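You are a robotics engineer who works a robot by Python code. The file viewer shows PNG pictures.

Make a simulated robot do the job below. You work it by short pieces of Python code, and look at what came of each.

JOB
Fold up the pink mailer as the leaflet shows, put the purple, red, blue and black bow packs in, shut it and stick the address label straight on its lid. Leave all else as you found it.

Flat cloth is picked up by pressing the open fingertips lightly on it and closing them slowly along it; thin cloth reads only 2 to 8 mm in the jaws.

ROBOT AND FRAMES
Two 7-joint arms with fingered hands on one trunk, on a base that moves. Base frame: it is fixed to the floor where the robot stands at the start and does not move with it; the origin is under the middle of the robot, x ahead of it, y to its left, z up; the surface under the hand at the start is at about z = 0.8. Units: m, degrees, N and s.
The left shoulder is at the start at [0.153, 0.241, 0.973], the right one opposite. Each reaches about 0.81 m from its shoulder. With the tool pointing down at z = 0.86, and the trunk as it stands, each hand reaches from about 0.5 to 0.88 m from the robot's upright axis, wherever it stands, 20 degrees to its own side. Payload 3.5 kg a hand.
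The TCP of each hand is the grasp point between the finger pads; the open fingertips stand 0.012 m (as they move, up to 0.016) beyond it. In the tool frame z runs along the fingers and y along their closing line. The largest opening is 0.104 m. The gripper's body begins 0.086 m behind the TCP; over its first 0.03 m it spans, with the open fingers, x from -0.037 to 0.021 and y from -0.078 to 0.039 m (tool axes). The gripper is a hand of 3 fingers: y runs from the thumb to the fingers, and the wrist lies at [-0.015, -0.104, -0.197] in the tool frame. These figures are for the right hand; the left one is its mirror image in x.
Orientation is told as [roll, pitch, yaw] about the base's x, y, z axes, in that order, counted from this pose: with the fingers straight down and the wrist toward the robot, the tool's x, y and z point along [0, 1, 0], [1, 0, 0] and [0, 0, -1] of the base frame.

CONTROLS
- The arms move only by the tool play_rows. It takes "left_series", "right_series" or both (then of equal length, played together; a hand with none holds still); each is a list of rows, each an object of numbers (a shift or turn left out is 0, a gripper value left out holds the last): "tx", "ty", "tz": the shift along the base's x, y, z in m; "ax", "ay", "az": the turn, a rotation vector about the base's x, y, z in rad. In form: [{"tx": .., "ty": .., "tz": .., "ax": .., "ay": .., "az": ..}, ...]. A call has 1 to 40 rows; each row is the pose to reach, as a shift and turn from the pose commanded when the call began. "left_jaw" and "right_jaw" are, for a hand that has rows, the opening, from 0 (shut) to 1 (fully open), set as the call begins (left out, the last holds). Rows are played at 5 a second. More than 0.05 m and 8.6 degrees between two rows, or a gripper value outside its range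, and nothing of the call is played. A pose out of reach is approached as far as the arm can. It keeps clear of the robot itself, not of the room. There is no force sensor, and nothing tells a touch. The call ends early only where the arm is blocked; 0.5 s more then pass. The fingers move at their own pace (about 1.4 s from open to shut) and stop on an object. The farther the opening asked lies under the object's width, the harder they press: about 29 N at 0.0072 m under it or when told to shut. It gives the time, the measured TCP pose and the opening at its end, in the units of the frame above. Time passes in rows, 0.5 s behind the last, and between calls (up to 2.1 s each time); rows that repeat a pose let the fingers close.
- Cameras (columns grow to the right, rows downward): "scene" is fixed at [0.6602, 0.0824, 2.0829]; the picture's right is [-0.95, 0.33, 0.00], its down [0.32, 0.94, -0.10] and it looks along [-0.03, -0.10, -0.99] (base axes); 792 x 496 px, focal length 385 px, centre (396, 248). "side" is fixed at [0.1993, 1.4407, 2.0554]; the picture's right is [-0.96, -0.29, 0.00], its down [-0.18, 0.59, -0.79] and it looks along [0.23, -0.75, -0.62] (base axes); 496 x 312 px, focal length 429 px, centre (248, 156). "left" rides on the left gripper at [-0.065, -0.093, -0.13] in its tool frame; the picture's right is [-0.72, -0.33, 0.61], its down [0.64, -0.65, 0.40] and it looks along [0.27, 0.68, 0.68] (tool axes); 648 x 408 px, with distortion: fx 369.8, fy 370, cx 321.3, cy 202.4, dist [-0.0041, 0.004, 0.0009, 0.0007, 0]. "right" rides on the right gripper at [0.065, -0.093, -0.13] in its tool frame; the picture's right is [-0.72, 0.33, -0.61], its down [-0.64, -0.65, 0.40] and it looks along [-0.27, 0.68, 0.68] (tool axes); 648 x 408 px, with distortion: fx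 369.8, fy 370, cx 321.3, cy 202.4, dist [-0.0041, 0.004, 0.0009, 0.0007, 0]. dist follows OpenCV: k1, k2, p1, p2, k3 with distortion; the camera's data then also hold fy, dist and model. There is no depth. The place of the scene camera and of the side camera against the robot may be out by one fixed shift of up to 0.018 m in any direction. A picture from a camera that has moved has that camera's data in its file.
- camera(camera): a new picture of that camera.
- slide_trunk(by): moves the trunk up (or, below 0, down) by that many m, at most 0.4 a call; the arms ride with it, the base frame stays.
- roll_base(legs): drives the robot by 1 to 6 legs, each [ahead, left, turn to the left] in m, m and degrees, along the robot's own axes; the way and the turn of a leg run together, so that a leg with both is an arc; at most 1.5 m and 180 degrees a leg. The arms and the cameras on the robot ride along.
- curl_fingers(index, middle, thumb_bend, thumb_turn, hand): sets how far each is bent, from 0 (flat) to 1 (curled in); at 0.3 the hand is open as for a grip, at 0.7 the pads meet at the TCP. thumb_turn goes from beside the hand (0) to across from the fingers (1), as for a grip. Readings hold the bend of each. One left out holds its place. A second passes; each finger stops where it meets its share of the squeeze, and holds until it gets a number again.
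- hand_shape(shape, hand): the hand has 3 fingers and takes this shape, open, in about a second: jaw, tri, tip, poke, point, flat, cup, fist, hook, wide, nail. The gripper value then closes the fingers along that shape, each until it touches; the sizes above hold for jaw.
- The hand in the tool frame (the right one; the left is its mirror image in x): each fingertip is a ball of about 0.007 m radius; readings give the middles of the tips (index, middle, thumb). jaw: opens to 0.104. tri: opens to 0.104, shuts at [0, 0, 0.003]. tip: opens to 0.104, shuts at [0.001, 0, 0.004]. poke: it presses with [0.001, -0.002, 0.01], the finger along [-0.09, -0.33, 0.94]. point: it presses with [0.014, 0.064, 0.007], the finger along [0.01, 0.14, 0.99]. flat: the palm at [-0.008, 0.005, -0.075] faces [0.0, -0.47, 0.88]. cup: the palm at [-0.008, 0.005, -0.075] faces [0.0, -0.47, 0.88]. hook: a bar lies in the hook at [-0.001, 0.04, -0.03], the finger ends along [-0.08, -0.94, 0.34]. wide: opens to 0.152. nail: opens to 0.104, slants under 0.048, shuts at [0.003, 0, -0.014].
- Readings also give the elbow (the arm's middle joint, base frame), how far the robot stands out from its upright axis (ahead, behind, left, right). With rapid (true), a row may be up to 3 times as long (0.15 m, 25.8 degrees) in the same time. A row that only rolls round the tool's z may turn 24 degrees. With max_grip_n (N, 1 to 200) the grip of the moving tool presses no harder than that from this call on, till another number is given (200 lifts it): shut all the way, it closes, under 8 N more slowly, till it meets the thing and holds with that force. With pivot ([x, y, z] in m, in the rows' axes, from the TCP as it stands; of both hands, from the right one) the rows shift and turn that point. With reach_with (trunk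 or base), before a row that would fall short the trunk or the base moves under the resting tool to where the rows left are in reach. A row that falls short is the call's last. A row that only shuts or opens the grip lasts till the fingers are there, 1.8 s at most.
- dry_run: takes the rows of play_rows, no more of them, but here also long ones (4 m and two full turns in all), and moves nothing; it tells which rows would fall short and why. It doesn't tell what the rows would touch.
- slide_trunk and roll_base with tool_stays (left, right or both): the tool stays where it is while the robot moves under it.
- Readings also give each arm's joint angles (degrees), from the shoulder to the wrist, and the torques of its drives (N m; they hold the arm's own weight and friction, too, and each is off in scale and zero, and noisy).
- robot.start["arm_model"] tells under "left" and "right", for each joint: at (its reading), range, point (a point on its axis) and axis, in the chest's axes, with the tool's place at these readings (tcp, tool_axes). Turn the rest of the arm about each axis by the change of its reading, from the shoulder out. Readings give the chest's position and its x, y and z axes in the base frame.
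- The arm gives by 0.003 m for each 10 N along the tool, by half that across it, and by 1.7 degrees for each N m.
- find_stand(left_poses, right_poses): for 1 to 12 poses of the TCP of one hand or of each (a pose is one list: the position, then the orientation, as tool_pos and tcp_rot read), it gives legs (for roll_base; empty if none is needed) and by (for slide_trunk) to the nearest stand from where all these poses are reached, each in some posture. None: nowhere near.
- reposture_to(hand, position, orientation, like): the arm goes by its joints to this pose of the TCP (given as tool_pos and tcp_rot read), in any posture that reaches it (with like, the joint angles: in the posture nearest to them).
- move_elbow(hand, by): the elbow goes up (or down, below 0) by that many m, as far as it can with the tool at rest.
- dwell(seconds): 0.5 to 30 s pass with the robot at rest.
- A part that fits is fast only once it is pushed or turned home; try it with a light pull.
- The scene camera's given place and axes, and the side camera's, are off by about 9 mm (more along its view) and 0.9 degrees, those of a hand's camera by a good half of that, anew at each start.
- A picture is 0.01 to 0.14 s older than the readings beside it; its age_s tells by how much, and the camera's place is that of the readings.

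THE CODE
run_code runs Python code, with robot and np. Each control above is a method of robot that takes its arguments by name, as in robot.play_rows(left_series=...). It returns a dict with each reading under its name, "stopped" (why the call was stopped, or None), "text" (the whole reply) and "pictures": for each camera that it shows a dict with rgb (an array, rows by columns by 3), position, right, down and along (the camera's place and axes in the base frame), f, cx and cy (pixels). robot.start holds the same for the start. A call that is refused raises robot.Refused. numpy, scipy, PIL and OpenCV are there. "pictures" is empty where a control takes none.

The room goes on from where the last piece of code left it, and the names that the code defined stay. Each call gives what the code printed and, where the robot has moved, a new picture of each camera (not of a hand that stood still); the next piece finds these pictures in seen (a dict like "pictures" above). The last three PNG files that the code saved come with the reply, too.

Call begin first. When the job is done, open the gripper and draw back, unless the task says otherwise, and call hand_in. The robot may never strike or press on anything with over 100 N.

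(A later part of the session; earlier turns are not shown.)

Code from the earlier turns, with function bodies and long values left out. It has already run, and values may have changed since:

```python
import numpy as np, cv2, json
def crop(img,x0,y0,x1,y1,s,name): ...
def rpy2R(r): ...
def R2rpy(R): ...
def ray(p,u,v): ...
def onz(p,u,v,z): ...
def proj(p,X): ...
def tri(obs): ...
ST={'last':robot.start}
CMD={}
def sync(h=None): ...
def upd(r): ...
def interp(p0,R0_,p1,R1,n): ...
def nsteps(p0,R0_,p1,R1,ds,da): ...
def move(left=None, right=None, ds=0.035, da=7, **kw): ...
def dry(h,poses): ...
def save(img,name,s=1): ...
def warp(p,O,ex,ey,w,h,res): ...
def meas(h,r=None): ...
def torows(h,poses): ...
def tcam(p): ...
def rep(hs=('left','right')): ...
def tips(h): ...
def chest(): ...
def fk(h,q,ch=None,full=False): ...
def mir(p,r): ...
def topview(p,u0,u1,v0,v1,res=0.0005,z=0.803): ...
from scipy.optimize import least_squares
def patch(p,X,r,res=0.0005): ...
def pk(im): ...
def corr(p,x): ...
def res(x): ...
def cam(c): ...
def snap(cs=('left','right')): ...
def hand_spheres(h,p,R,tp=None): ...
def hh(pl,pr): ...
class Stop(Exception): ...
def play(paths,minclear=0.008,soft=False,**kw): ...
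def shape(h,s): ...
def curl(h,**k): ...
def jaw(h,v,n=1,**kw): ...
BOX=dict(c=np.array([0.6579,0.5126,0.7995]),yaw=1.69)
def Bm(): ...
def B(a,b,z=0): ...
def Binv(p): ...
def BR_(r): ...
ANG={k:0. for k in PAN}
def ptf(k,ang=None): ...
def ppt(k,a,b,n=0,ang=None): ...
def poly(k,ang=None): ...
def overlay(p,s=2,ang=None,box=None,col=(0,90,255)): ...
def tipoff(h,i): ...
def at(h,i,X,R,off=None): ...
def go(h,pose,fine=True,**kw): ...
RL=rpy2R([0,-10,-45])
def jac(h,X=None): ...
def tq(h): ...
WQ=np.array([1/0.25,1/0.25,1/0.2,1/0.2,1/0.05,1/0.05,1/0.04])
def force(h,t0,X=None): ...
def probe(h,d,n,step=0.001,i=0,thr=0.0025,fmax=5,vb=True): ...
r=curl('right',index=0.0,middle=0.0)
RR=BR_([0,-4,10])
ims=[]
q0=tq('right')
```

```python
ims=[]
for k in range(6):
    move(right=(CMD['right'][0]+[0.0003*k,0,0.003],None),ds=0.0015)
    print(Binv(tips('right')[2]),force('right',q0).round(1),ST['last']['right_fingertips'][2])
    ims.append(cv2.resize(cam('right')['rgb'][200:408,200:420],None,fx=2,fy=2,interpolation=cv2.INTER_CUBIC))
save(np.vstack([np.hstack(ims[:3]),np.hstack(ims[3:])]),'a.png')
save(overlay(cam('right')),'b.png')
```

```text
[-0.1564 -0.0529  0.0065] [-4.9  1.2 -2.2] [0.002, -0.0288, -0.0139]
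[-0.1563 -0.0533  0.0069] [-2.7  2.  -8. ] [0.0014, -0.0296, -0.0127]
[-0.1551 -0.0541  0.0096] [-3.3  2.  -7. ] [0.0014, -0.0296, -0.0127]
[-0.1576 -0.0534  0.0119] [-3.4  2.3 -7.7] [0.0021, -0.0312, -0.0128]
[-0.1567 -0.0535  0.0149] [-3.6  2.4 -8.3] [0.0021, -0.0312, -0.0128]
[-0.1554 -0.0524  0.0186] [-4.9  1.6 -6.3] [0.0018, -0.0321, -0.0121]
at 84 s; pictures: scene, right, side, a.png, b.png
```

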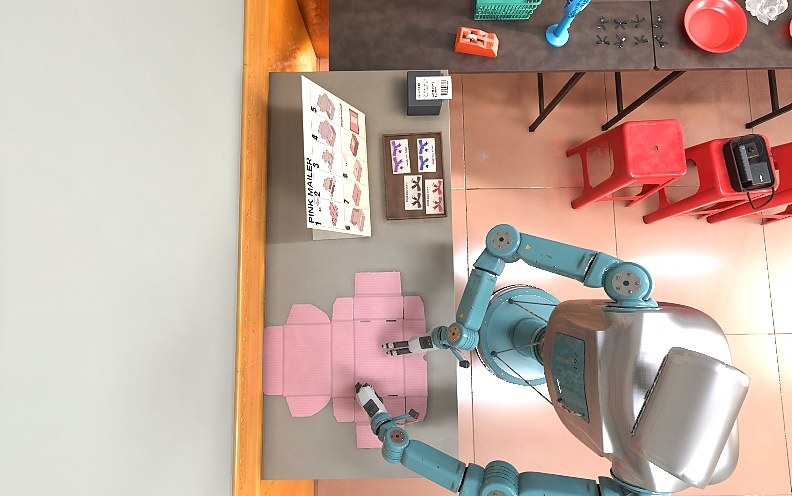

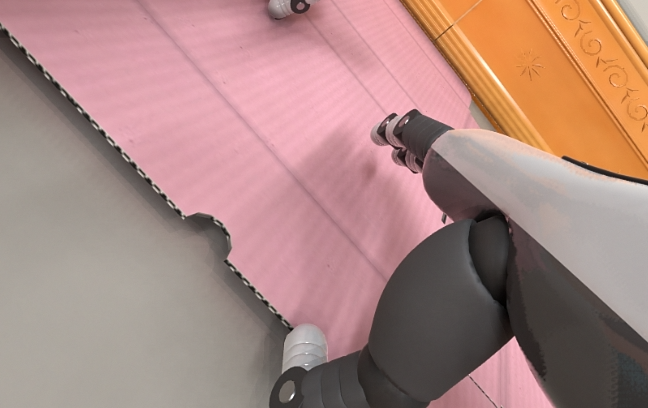

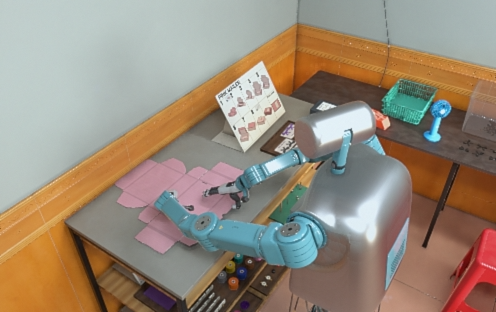

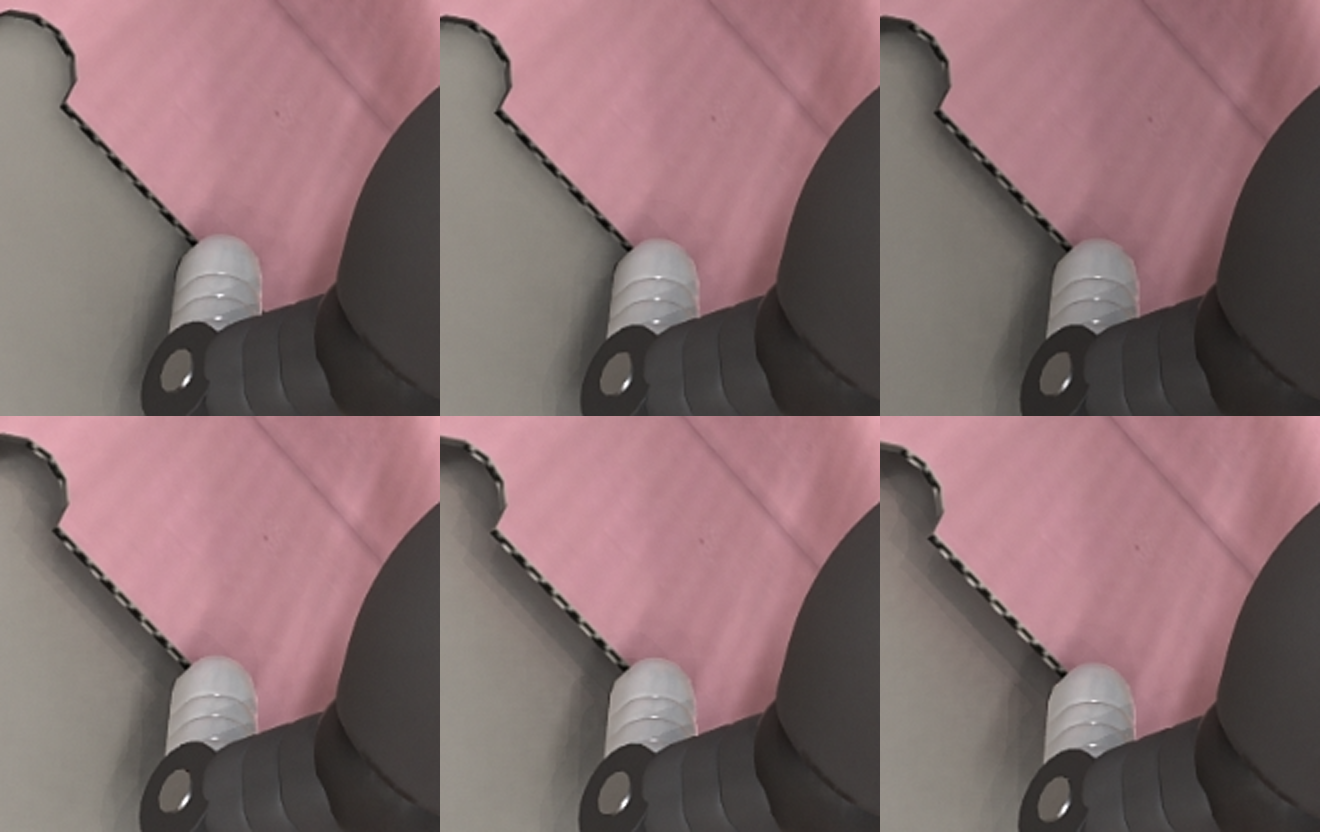

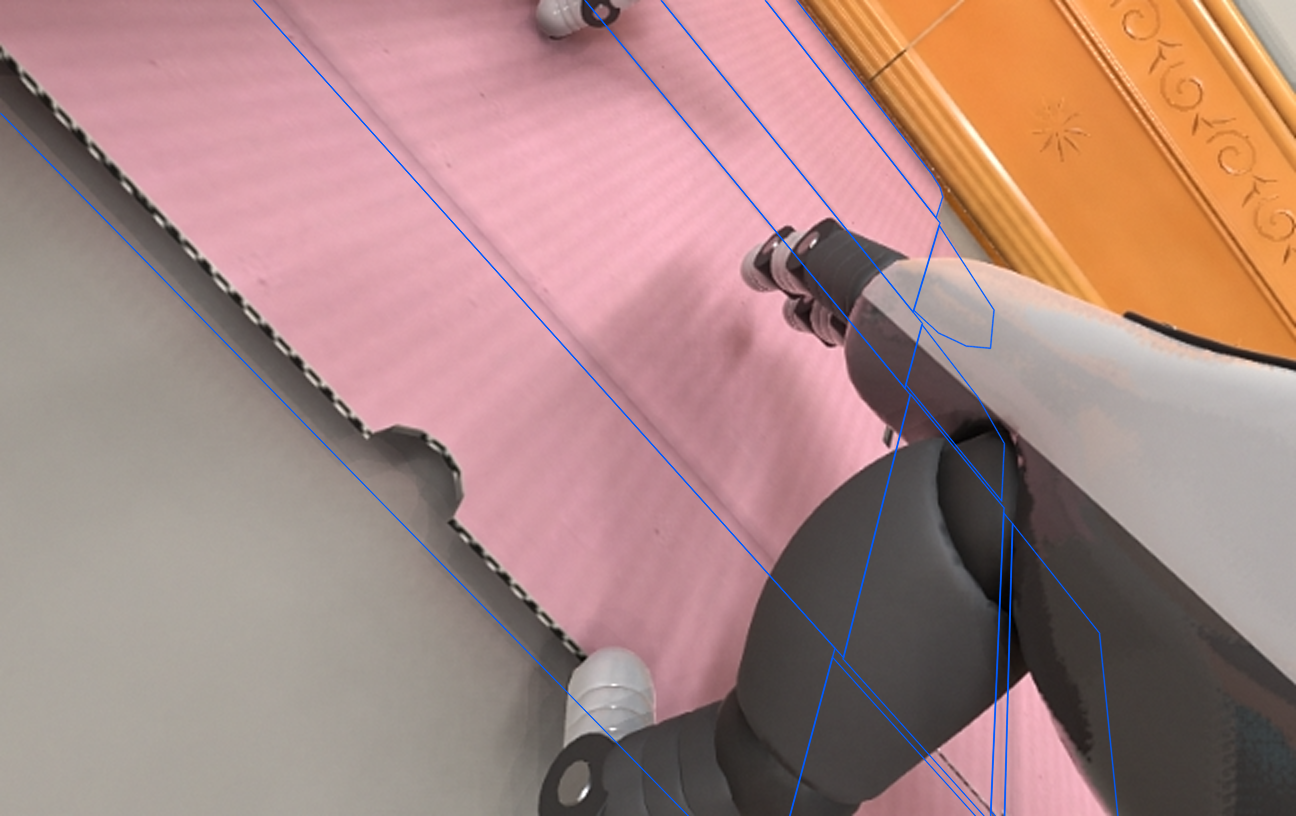

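```python
OFFN=np.array([0.001,-0.0235,-0.0145])
print(Binv(CMD['right'][0]+CMD['right'][1]@OFFN))
def arcF(th,pre):
    t=np.radians(th);L=0.0725-pre
    return B(-0.0785-L*np.cos(t)-0.005,-0.052,L*np.sin(t)+0.0065)
play({'right':[at('right',2,arcF(t,0.008),RR,OFFN) for t in np.arange(15,36,2.5)]})
print(Binv(tips('right')[2]),ST['last']['right_fingertips'][2])
a=cam('right')
play({'right':[at('right',2,arcF(t,0.008),RR,OFFN) for t in np.arange(37.5,56,2.5)]})
print(Binv(tips('right')[2]),ST['last']['right_fingertips'][2])
ANG['F']=55
save(np.hstack([a['rgb'],overlay(cam('right'),1)]),'a.png');rep()
```

```text
[-0.1441 -0.0526  0.0218]
[-0.1531 -0.054   0.0398] [0.0017, -0.0352, -0.0123]
[-0.1188 -0.0513  0.0606] [0.0023, -0.0235, -0.0156]
left pos [0.6934 0.5995 0.8128] rpy [  0.3 -10.1 -45.1] gap 0.0001 err [0.0008 0.0009 0.0029] aerr [ 0.1 -0.3 -0. ] 
   q [75.5, 8.5, -75.5, 30.2, 100.3, -35.4, -43.6] elb [0.3448 0.7759 1.0677] bend [0.72, 0.93, 1.0, 1.0]
right pos [0.5651 0.4606 0.8482] rpy [ 0.1 -4.  11.8] gap 0.1054 err [ 0.002  -0.0004  0.0002] aerr [0.1 0.  0.1] 
   q [67.7, 25.4, -75.7, 96.1, 27.5, -70.4, 61.0] elb [0.3233 0.1736 1.037 ] bend [0.01, 0.0, 0.4, 1.0]
at 88 s; pictures: scene, right, side, a.png
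```

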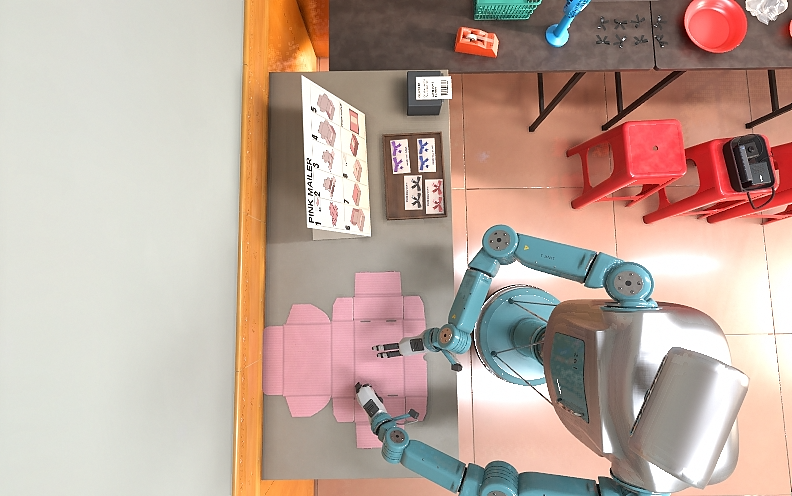

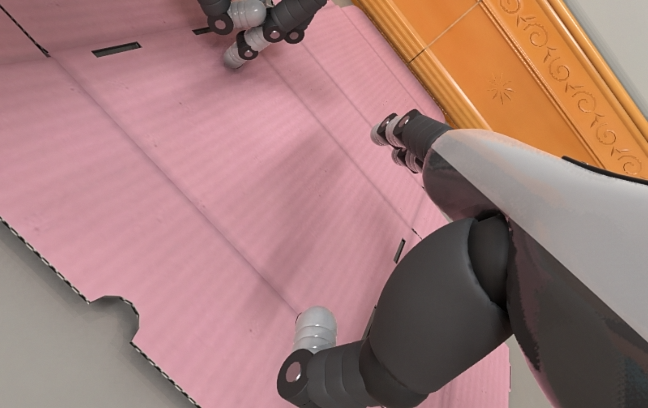

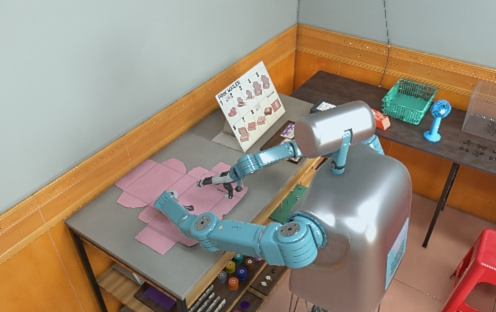

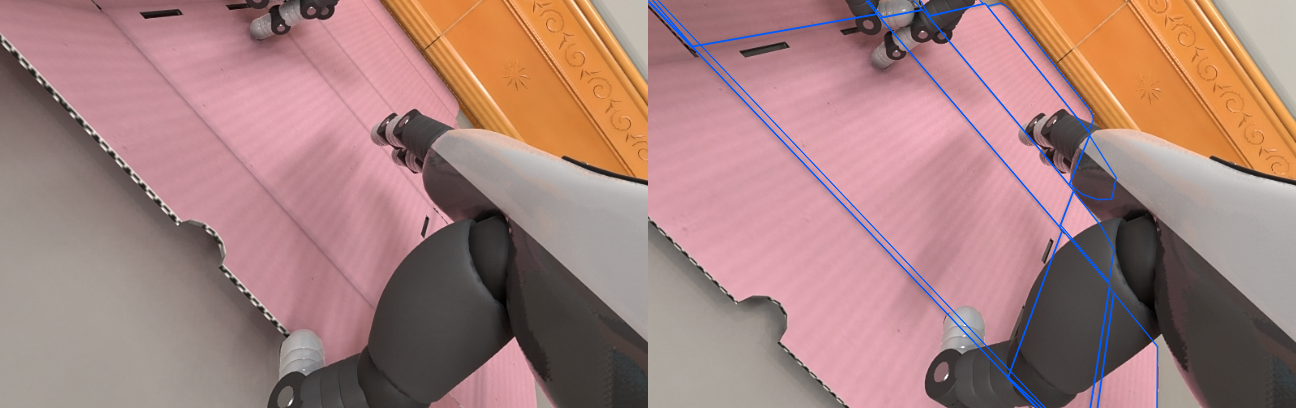

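```python
def fitang(obs,keys,box=False,vb=True):
    # obs: (pic,panel,a,b,u,v)
    def f(x):
        ang=dict(ANG);ang.update(zip(keys,x[:len(keys)]))
        c0,y0=BOX['c'].copy(),BOX['yaw']
        if box: BOX['c']=c0+np.r_[x[-3:-1],0]/1000;BOX['yaw']=y0+x[-1]
        r=np.ravel([proj(p,ppt(k,a,b,0,ang))[0]-[u,v] for p,k,a,b,u,v in obs])
        BOX['c'],BOX['yaw']=c0,y0
        return r
    s=least_squares(f,[ANG[k] for k in keys]+([0,0,0] if box else []),diff_step=None)
    ANG.update(zip(keys,s.x[:len(keys)]))
    if box: BOX['c']=BOX['c']+np.r_[s.x[-3:-1],0]/1000;BOX['yaw']+=s.x[-1]
    if vb: print({k:round(ANG[k],1) for k in keys},BOX,'res',s.fun.round(1))
p=cam('right');ANG['F']=5
fitang([(p,'F',-.152,.0105,88,303),(p,'F',-.152,-.0105,132,344),(p,'floor',-.042,.1175,117,49),(p,'floor',.042,-.1175,399,251),(p,'floor',-.081,.122,48,54)],['F'],box=True)
move(right=at('right',2,B(-0.19,-0.06,0.05),RR))
go('left',[(CMD['left'][0]+[0,0,0.015],None),at('left',0,B(-0.055,0.085,0.017),RL)])
probe('left',[0,0,-1],14,fmax=5,thr=0.004)
save(overlay(cam('right')),'a.png')
```

```text
{'F': np.float64(6.0)} {'c': array([0.6568, 0.5099, 0.8015]), 'yaw': np.float64(1.4537087218361322)} res [ 2.3  1.4 -2.1 -1.9  0.  -0.9  2.4  0.7 -1.2  0.4]
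0 tip [0.5996 0.5934 0.8176] lag 0.0009 F [-1.   0.9  1.1]
1 tip [0.5983 0.5941 0.8154] lag -0.0003 F [-1.2  1.   1.4]
2 tip [0.5983 0.5941 0.8154] lag 0.0007 F [-0.2  0.4  0.4]
3 tip [0.5993 0.5932 0.8149] lag 0.0012 F [-0.5  0.5  0.1]
4 tip [0.5978 0.5943 0.8128] lag 0.0001 F [-1.1  1.3  1.5]
5 tip [0.5978 0.5938 0.8119] lag 0.0002 F [-1.3  1.2  1.7]
6 tip [0.5985 0.5942 0.8114] lag 0.0007 F [-1.1  0.7  1.2]
7 tip [0.5987 0.5943 0.811 ] lag 0.0013 F [-1.5  1.4  3.3]
8 tip [0.5984 0.5943 0.8109] lag 0.0022 F [0.6 1.1 4.3]
9 tip [0.5984 0.5943 0.8109] lag 0.0032 F [1.  0.6 3.7]
10 tip [0.5991 0.5926 0.8106] lag 0.0039 F [-1.   0.5  7.8]
at 96 s; pictures: scene, right, left, side, a.png
```

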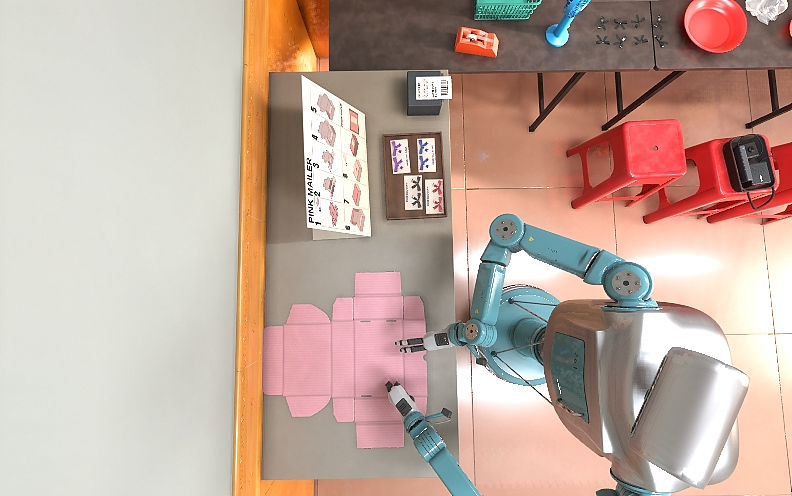

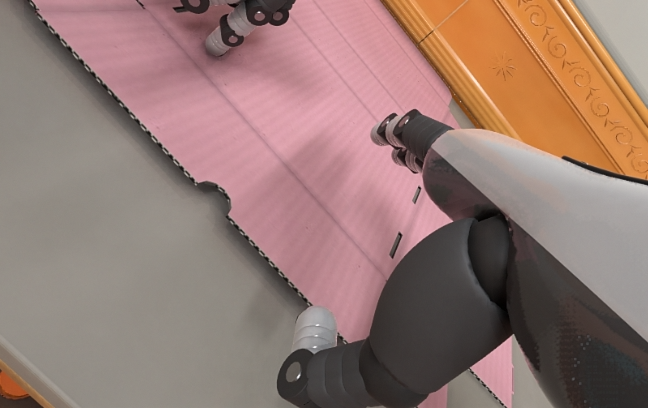

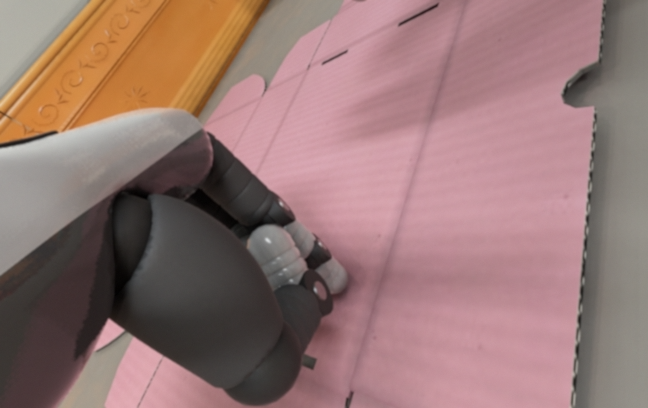

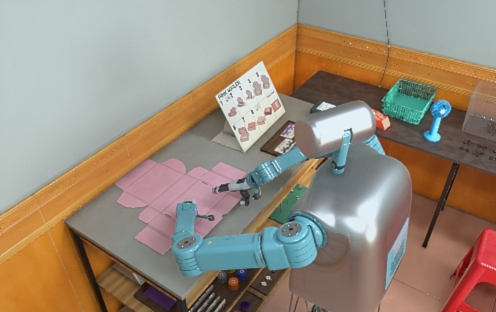

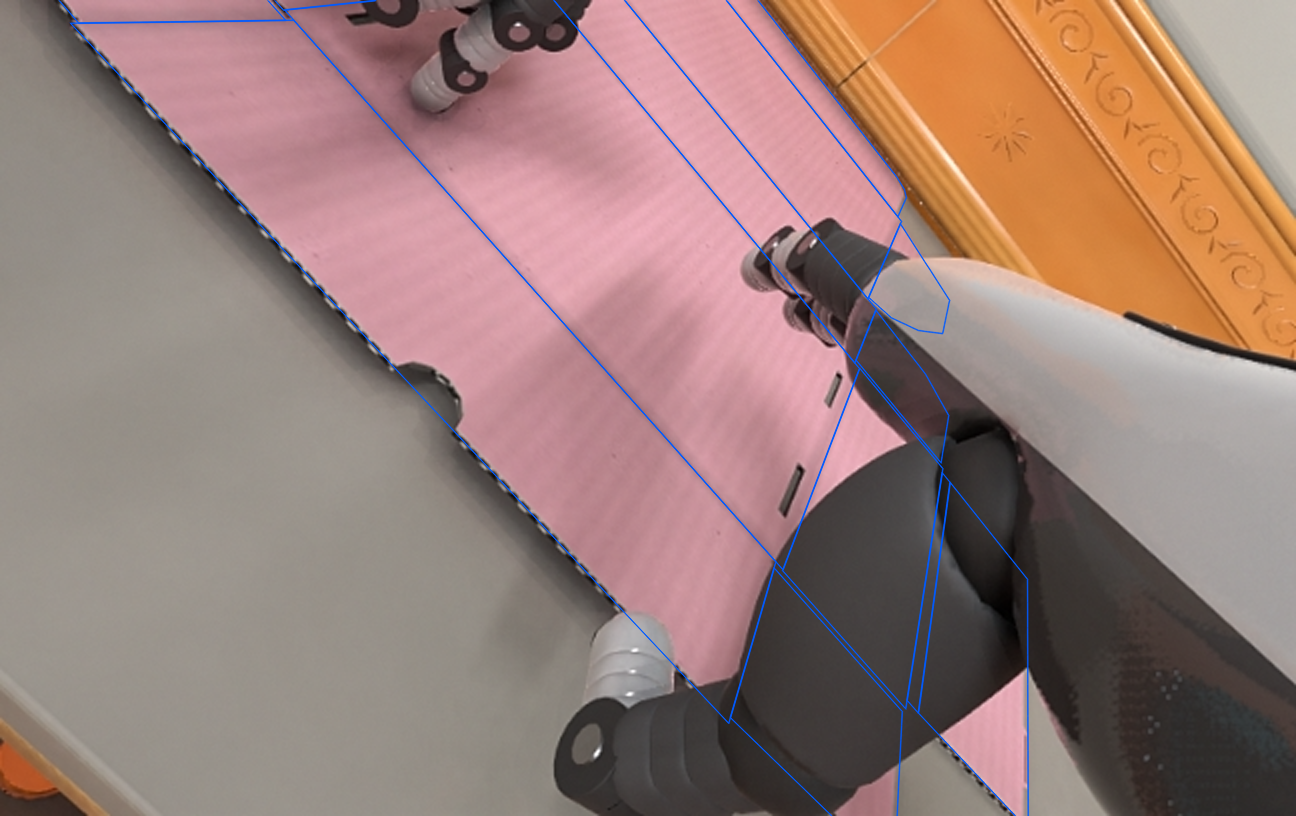

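```python
go('right',at('right',2,B(-0.172,-0.05,0.0075),RR,OFFN))
def arcF(th,pre):
    t=np.radians(th);L=0.0725+0.007-pre
    return B(-0.0795-L*np.cos(t),-0.05,L*np.sin(t))
move(right=at('right',2,arcF(5.5,0.005),RR,OFFN),ds=0.003)
print(Binv(tips('right')[2]),ST['last']['right_fingertips'][2])
play({'right':[at('right',2,arcF(t,0.005),RR,OFFN) for t in np.arange(7.5,36,2.5)]})
print(Binv(tips('right')[2]),ST['last']['right_fingertips'][2])
ANG['F']=35
a=overlay(cam('right'),1)
move(right=at('right',2,arcF(30,-0.02),RR,OFFN),ds=0.005)
ANG['F']=20
save(np.hstack([a,overlay(cam('right'),1)]),'a.png');rep()
```

```text
[-0.1558 -0.05    0.0069] [0.0008, -0.0237, -0.0154]
[-0.1472 -0.0504  0.0399] [0.0018, -0.0288, -0.0141]
left pos [0.5988 0.5957 0.8129] rpy [ -0.4  -9.9 -45. ] gap 0.0001 err [-0.0011 -0.0008  0.003 ] aerr [-0.2  0.3 -0.1] 
   q [78.9, 30.0, -95.5, 77.2, 69.0, -25.0, 9.8] elb [0.3189 0.885  1.0834] bend [0.71, 0.93, 1.0, 1.0]
right pos [0.518  0.459  0.8368] rpy [ 0.1 -4.  11.3] gap 0.1051 err [ 0.0014 -0.0007 -0.0016] aerr [ 0.1  0.  -0.4] 
   q [63.4, 28.6, -77.2, 106.6, 22.3, -75.5, 66.9] elb [0.3081 0.1589 1.0224] bend [0.01, 0.0, 0.4, 1.0]
at 104 s; pictures: scene, right, side, a.png
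```

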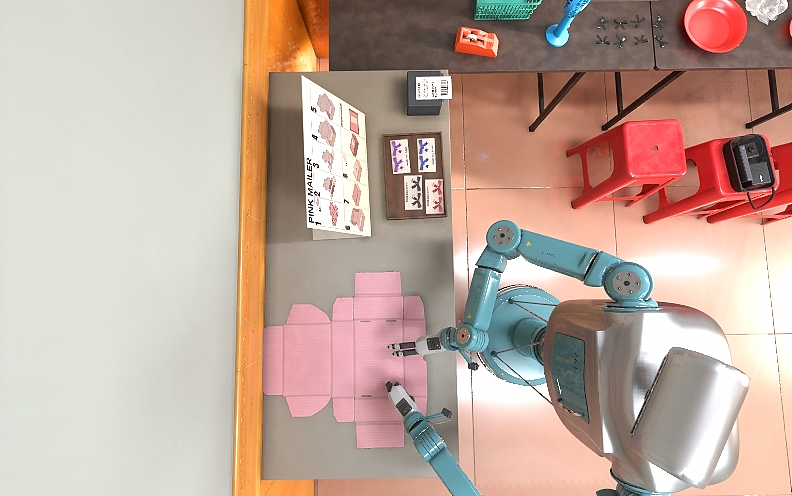

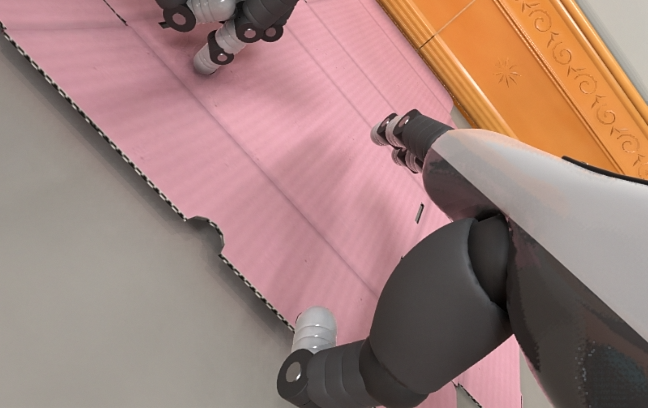

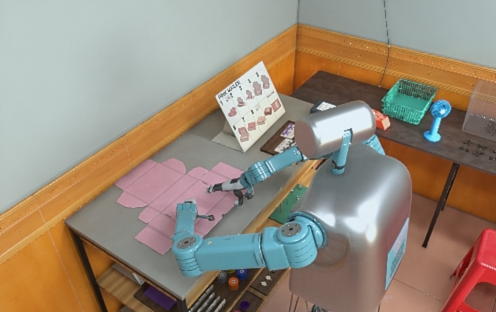

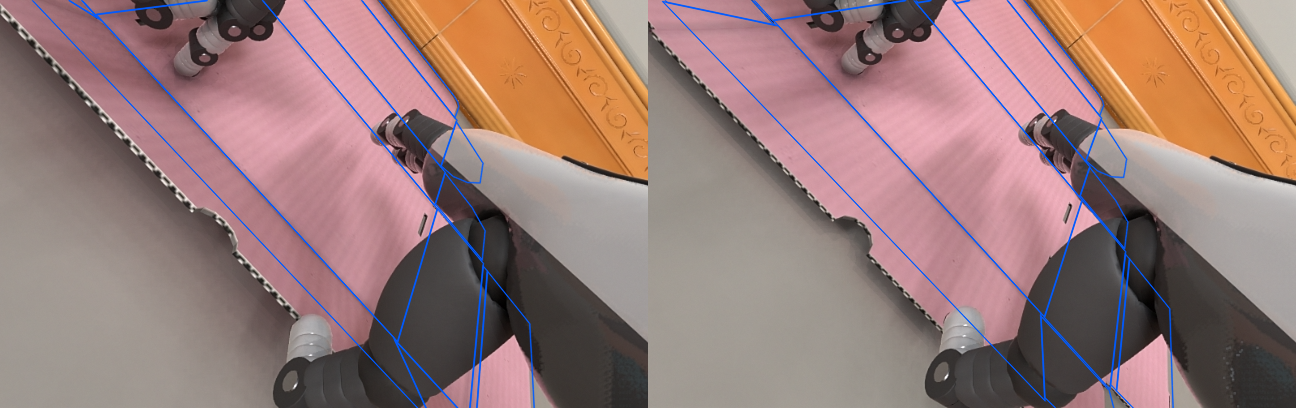

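```python
p=cam('right');ANG['F']=10
fitang([(p,'F',-.152,.0105,185,218),(p,'F',-.152,-.0105,221,255)],['F'])
def pushF(th,r,b,off=0.008):
    t=np.radians(th)
    return B(-0.0795-r*np.cos(t)-off*np.sin(t),b,r*np.sin(t)-off*np.cos(t))
go('right',at('right',2,B(-0.172,-0.03,0.007),RR,OFFN))
move(right=at('right',2,B(-0.142,-0.03,0.007),RR,OFFN),ds=0.004)
print(Binv(tips('right')[2]),ST['last']['right_fingertips'][2])
a=cam('right')['rgb']
play({'right':[at('right',2,pushF(t,0.06,-0.03),RR,OFFN) for t in np.arange(15,51,5)]})
ANG['F']=50
print(Binv(tips('right')[2]),ST['last']['right_fingertips'][2])
save(np.hstack([a,overlay(cam('right'),1)]),'a.png');rep()
```

```text
{'F': np.float64(8.1)} {'c': array([0.6568, 0.5099, 0.8015]), 'yaw': np.float64(1.4537087218361322)} res [ 3.7  3.8 -0.2 -0.3]
[-0.1426 -0.0301  0.0078] [0.0008, -0.0249, -0.0153]
[-0.1273 -0.0294  0.036 ] [0.0022, -0.0268, -0.0139]
left pos [0.5984 0.5961 0.8137] rpy [ -0.3  -9.9 -44.9] gap 0.0001 err [-0.0014 -0.0004  0.0038] aerr [-0.1  0.3  0. ] 
   q [78.9, 30.0, -95.5, 77.2, 69.0, -25.0, 9.8] elb [0.3215 0.8825 1.0825] bend [0.69, 0.93, 1.0, 1.0]
right pos [0.5579 0.4807 0.8256] rpy [ 0.1 -4.2 11.4] gap 0.1086 err [ 0.0003 -0.0001 -0.0039] aerr [ 0.1 -0.2 -0.3] 
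   q [66.0, 21.9, -78.2, 93.2, 23.8, -69.5, 64.2] elb [0.3221 0.1922 1.0299] bend [0.01, 0.0, 0.39, 1.0]
at 110 s; pictures: scene, right, side, a.png
```

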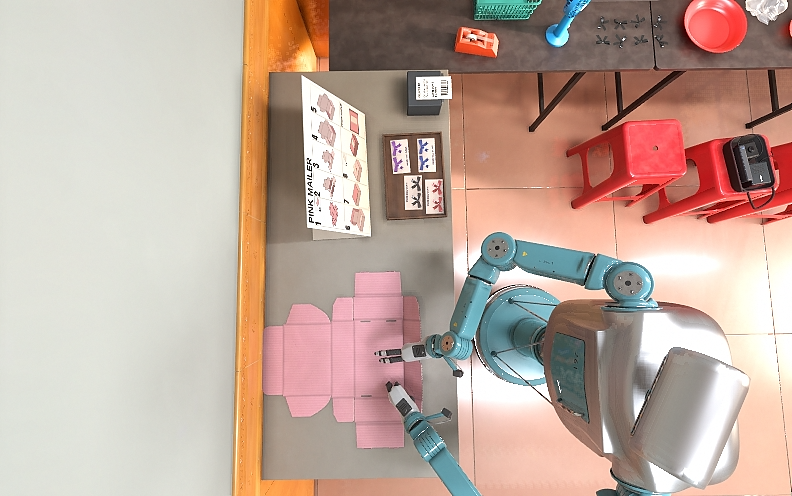

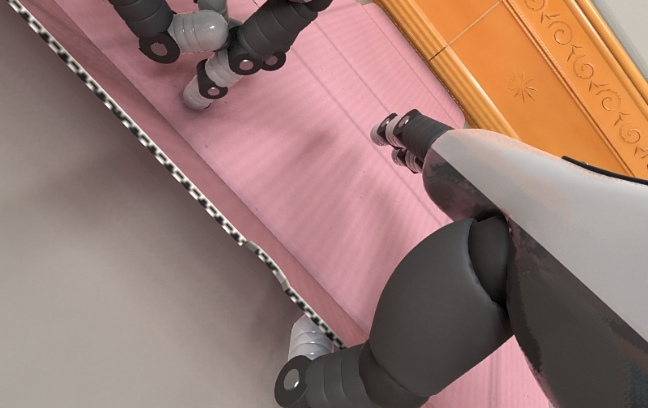

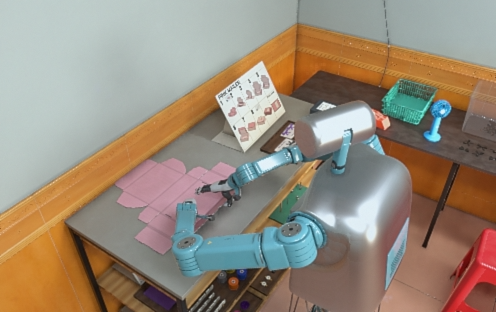

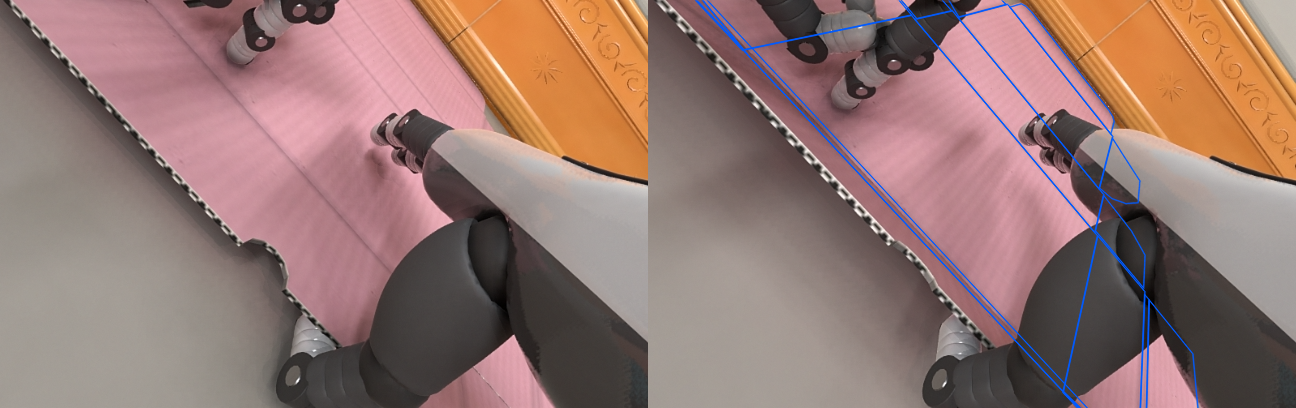

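```python
def hold(h,X,R,i=0,press=0.003,zc=0.8105,lift=0.015):
    X=np.array(X,float)
    go(h,[(CMD[h][0]+[0,0,lift],None),at(h,i,[X[0],X[1],zc+0.008],R)])
    move(**{h:(CMD[h][0]+[0,0,-0.008-press],None)},ds=0.004)
    print('hold',tips(h)[i],'err',(meas(h)[0]-CMD[h][0]).round(4))
move(right=at('right',2,B(-0.15,-0.03,0.012),RR,OFFN),ds=0.01)
p=cam('right');save(overlay(p,1),'a.png')
RL=rpy2R([0,-10,-60])
hold('left',B(0.012,0.075),RL)
RR=BR_([0,-4,0])
play({'right':interp(*CMD['right'],*at('right',2,pushF(30,0.058,-0.03),RR,OFFN),3)+[at('right',2,pushF(t,0.058,-0.03),RR,OFFN) for t in np.arange(35,116,5)]})
print(Binv(tips('right')[2]),ST['last']['right_fingertips'][2])
ANG['F']=112
a=snap();rep()
move(right=[at('right',2,pushF(90,0.058,-0.03),RR,OFFN),at('right',2,pushF(70,0.058,-0.03),RR,OFFN)],ds=0.008)
b=snap()
i1=overlay(a['left'],1);i2=overlay(a['right'],1);ANG['F']=90
save(np.vstack([np.hstack([i1,i2]),np.hstack([overlay(b['left'],1),overlay(b['right'],1)])]),'b.png')
```

```text
hold [0.6686 0.5901 0.8092] err [0.0035 0.0016 0.0014]
[-0.0674 -0.0298  0.0536] [0.0008, -0.0274, -0.0138]
left pos [0.6687 0.5907 0.8129] rpy [  0.1 -10.1 -60.2] gap 0.0001 err [0.0018 0.0013 0.0021] aerr [-0.  -0.1 -0.2] 
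   q [77.0, 2.9, -72.6, 16.3, 114.8, -48.5, -71.6] elb [0.3509 0.7492 1.0769] bend [0.71, 0.93, 1.0, 1.0]
right pos [0.6184 0.4784 0.843 ] rpy [ 0.2 -3.6  1.4] gap 0.11 err [-0.0014  0.0004 -0.0016] aerr [ 0.2  0.4 -0. ] 
   q [69.3, 13.8, -73.3, 76.6, 25.0, -70.7, 63.5] elb [0.3432 0.2334 1.0408] bend [0.01, 0.0, 0.38, 1.0]
at 120 s; pictures: scene, right, left, side, a.png, b.png
```

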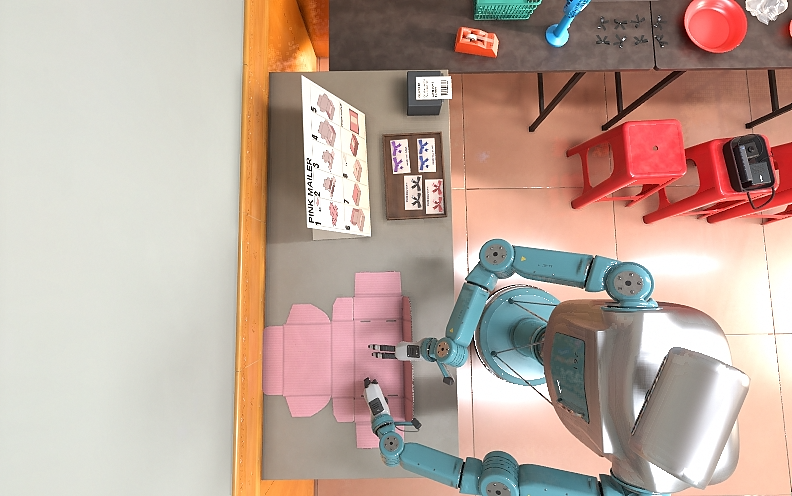

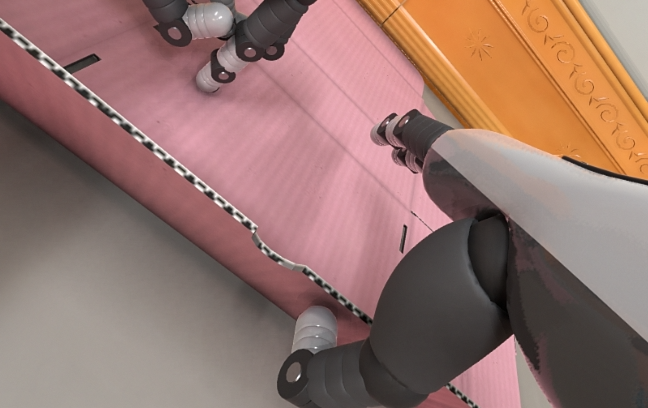

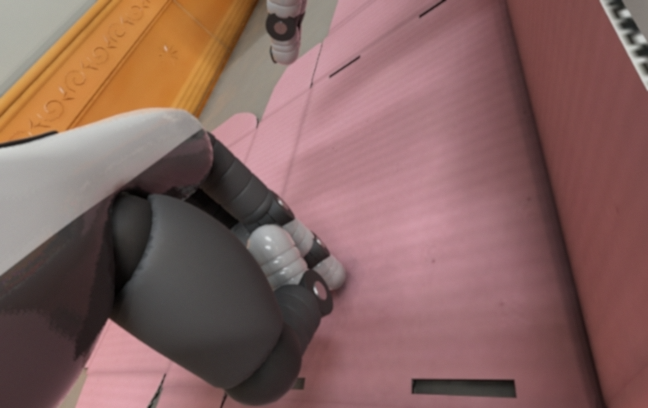

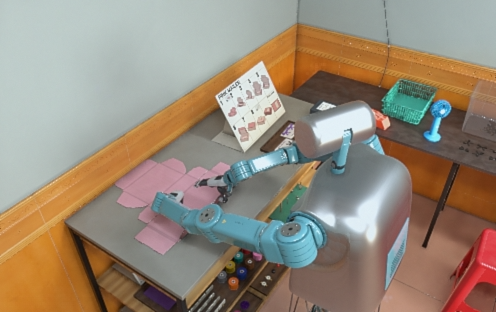

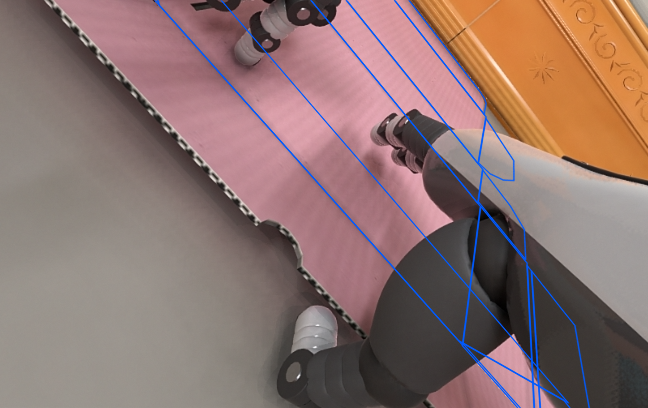

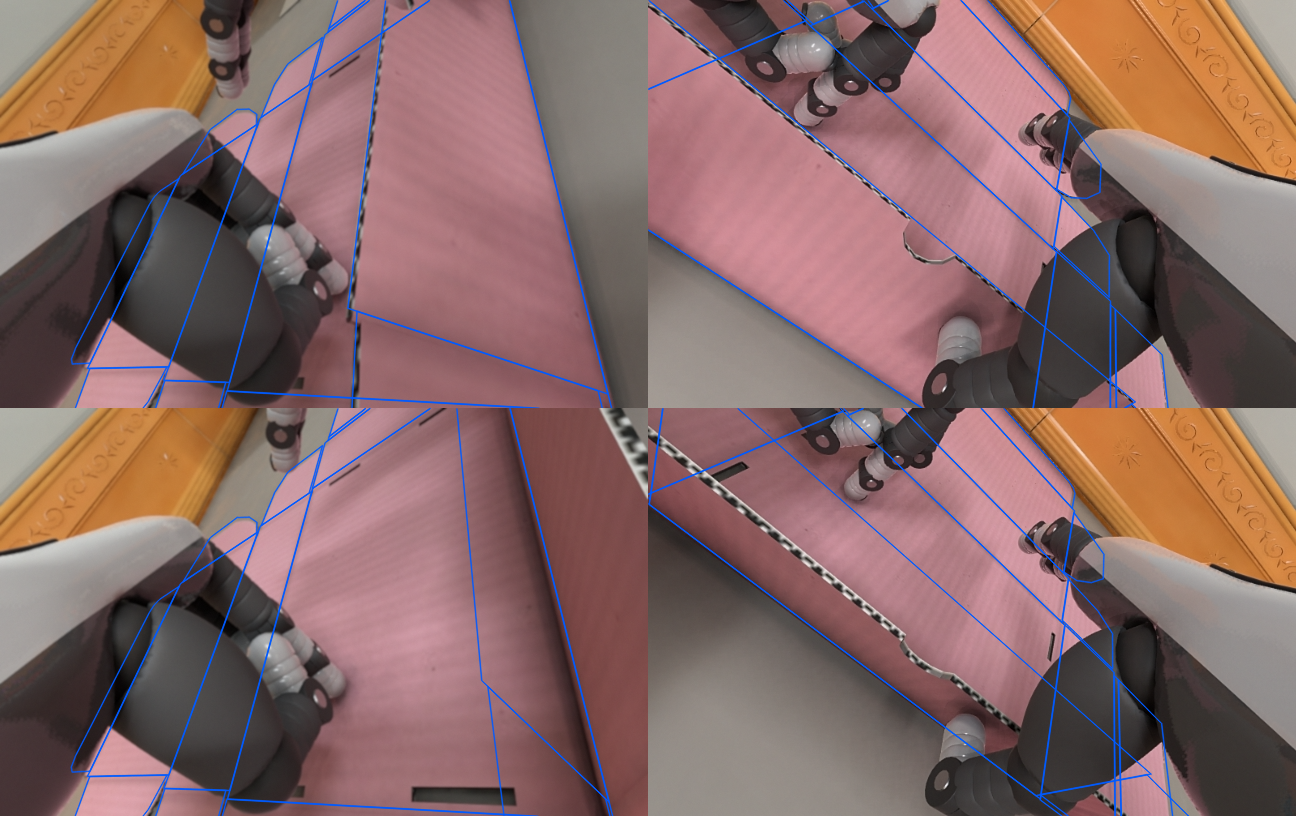

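```python
move(right=at('right',2,pushF(40,0.06,-0.03),RR,OFFN),ds=0.008)
p1=cam('right');upd(robot.dwell(seconds=10));p2=cam('right')
ims=[]
for t,p in ((65,p1),(65,p2)):
    ANG['F']=t;ims.append(overlay(p,1))
save(np.hstack(ims),'a.png')
```

```text
at 131 s; pictures: scene, right, side, a.png
```

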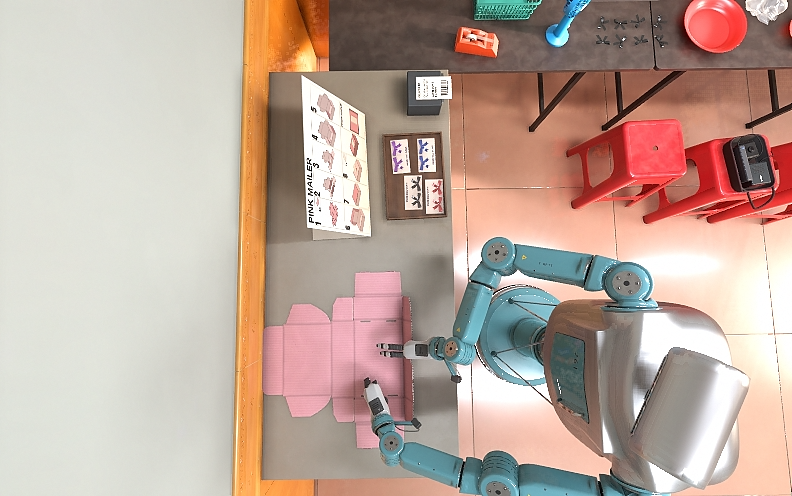

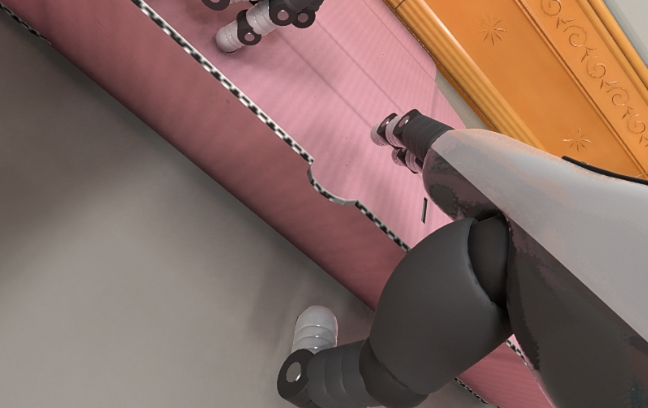

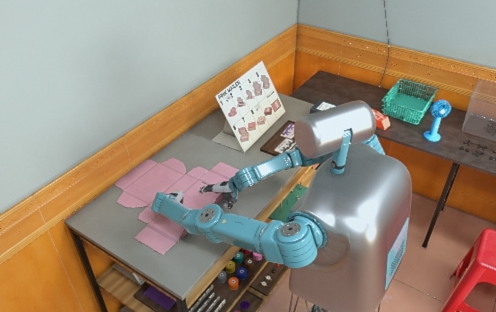

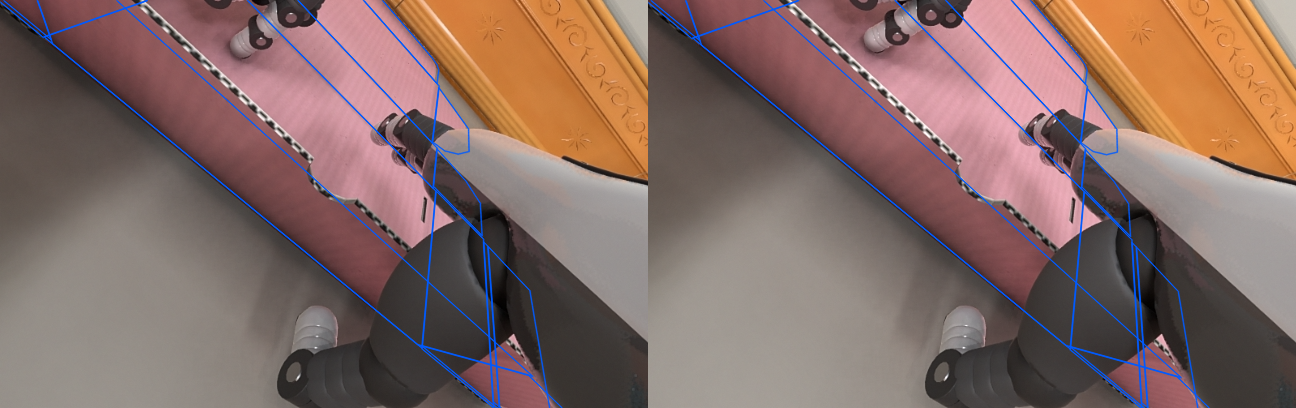

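```python
fitang([(p2,'F',-.152,.0105,313,160),(p2,'F',-.152,-.0105,357,203)],['F'])
RL=rpy2R([0,-5,-45])
hold('left',B(0.05,0.08),RL)
def notch(p):
    return proj(p,np.array([ppt('F',-.152,.0105),ppt('F',-.152,-.0105)])).round()
play({'right':[at('right',2,pushF(t,0.058,-0.03),RR,OFFN) for t in list(np.arange(48,136,6))+[138]]})
print(Binv(tips('right')[2]),ST['last']['right_fingertips'][2])
ANG['F']=135
a=snap();rep()
play({'right':[at('right',2,pushF(t,0.058,-0.03),RR,OFFN) for t in np.arange(130,59,-10)]})
b=snap()
i1=overlay(a['left'],1);i2=overlay(a['right'],1);ANG['F']=88
save(np.vstack([np.hstack([i1,i2]),np.hstack([overlay(b['left'],1),overlay(b['right'],1)])]),'b.png')
```

```text
{'F': np.float64(69.3)} {'c': array([0.6568, 0.5099, 0.8015]), 'yaw': np.float64(1.4537087218361322)} res [6.6 5.8 4.9 1.7]
LARGE ERR left 0.031123942861818046 ['left hand out of reach, approached as far as the arm can: row 2 (row 2: the arm is stretched; short by 0.005 m and 1.0 degrees)']
LARGE ERR left 0.031166857810732834 ['left hand out of reach, approached as far as the arm can: row 1 (row 1: the arm is stretched; short by 0.014 m and 5.0 degrees)']
LARGE ERR left 0.03383423600939441 []
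hold [0.6756 0.5878 0.8108] err [-0.0333  0.0007  0.006 ]
[-0.0499 -0.0271  0.045 ] [0.0018, -0.0294, -0.014]
left pos [0.6778 0.5891 0.8134] rpy [  0.1  -8.6 -55.5] gap 0.0001 err [-0.0336  0.0002  0.0059] aerr [ -2.7  -2.4 -10.5] 
   q [78.7, -0.7, -77.2, 10.3, 117.8, -46.5, -69.0] elb [0.3506 0.7285 1.081 ] bend [0.71, 0.93, 1.0, 1.0]
right pos [0.6379 0.4806 0.8343] rpy [ 0.3 -3.5  1.5] gap 0.1108 err [-0.0024  0.0021  0.0009] aerr [0.3 0.5 0.1] 
   q [69.7, 11.0, -72.7, 68.8, 25.5, -66.3, 60.6] elb [0.3394 0.2485 1.0401] bend [0.01, 0.0, 0.38, 1.0]
at 140 s; pictures: scene, right, left, side, b.png
```

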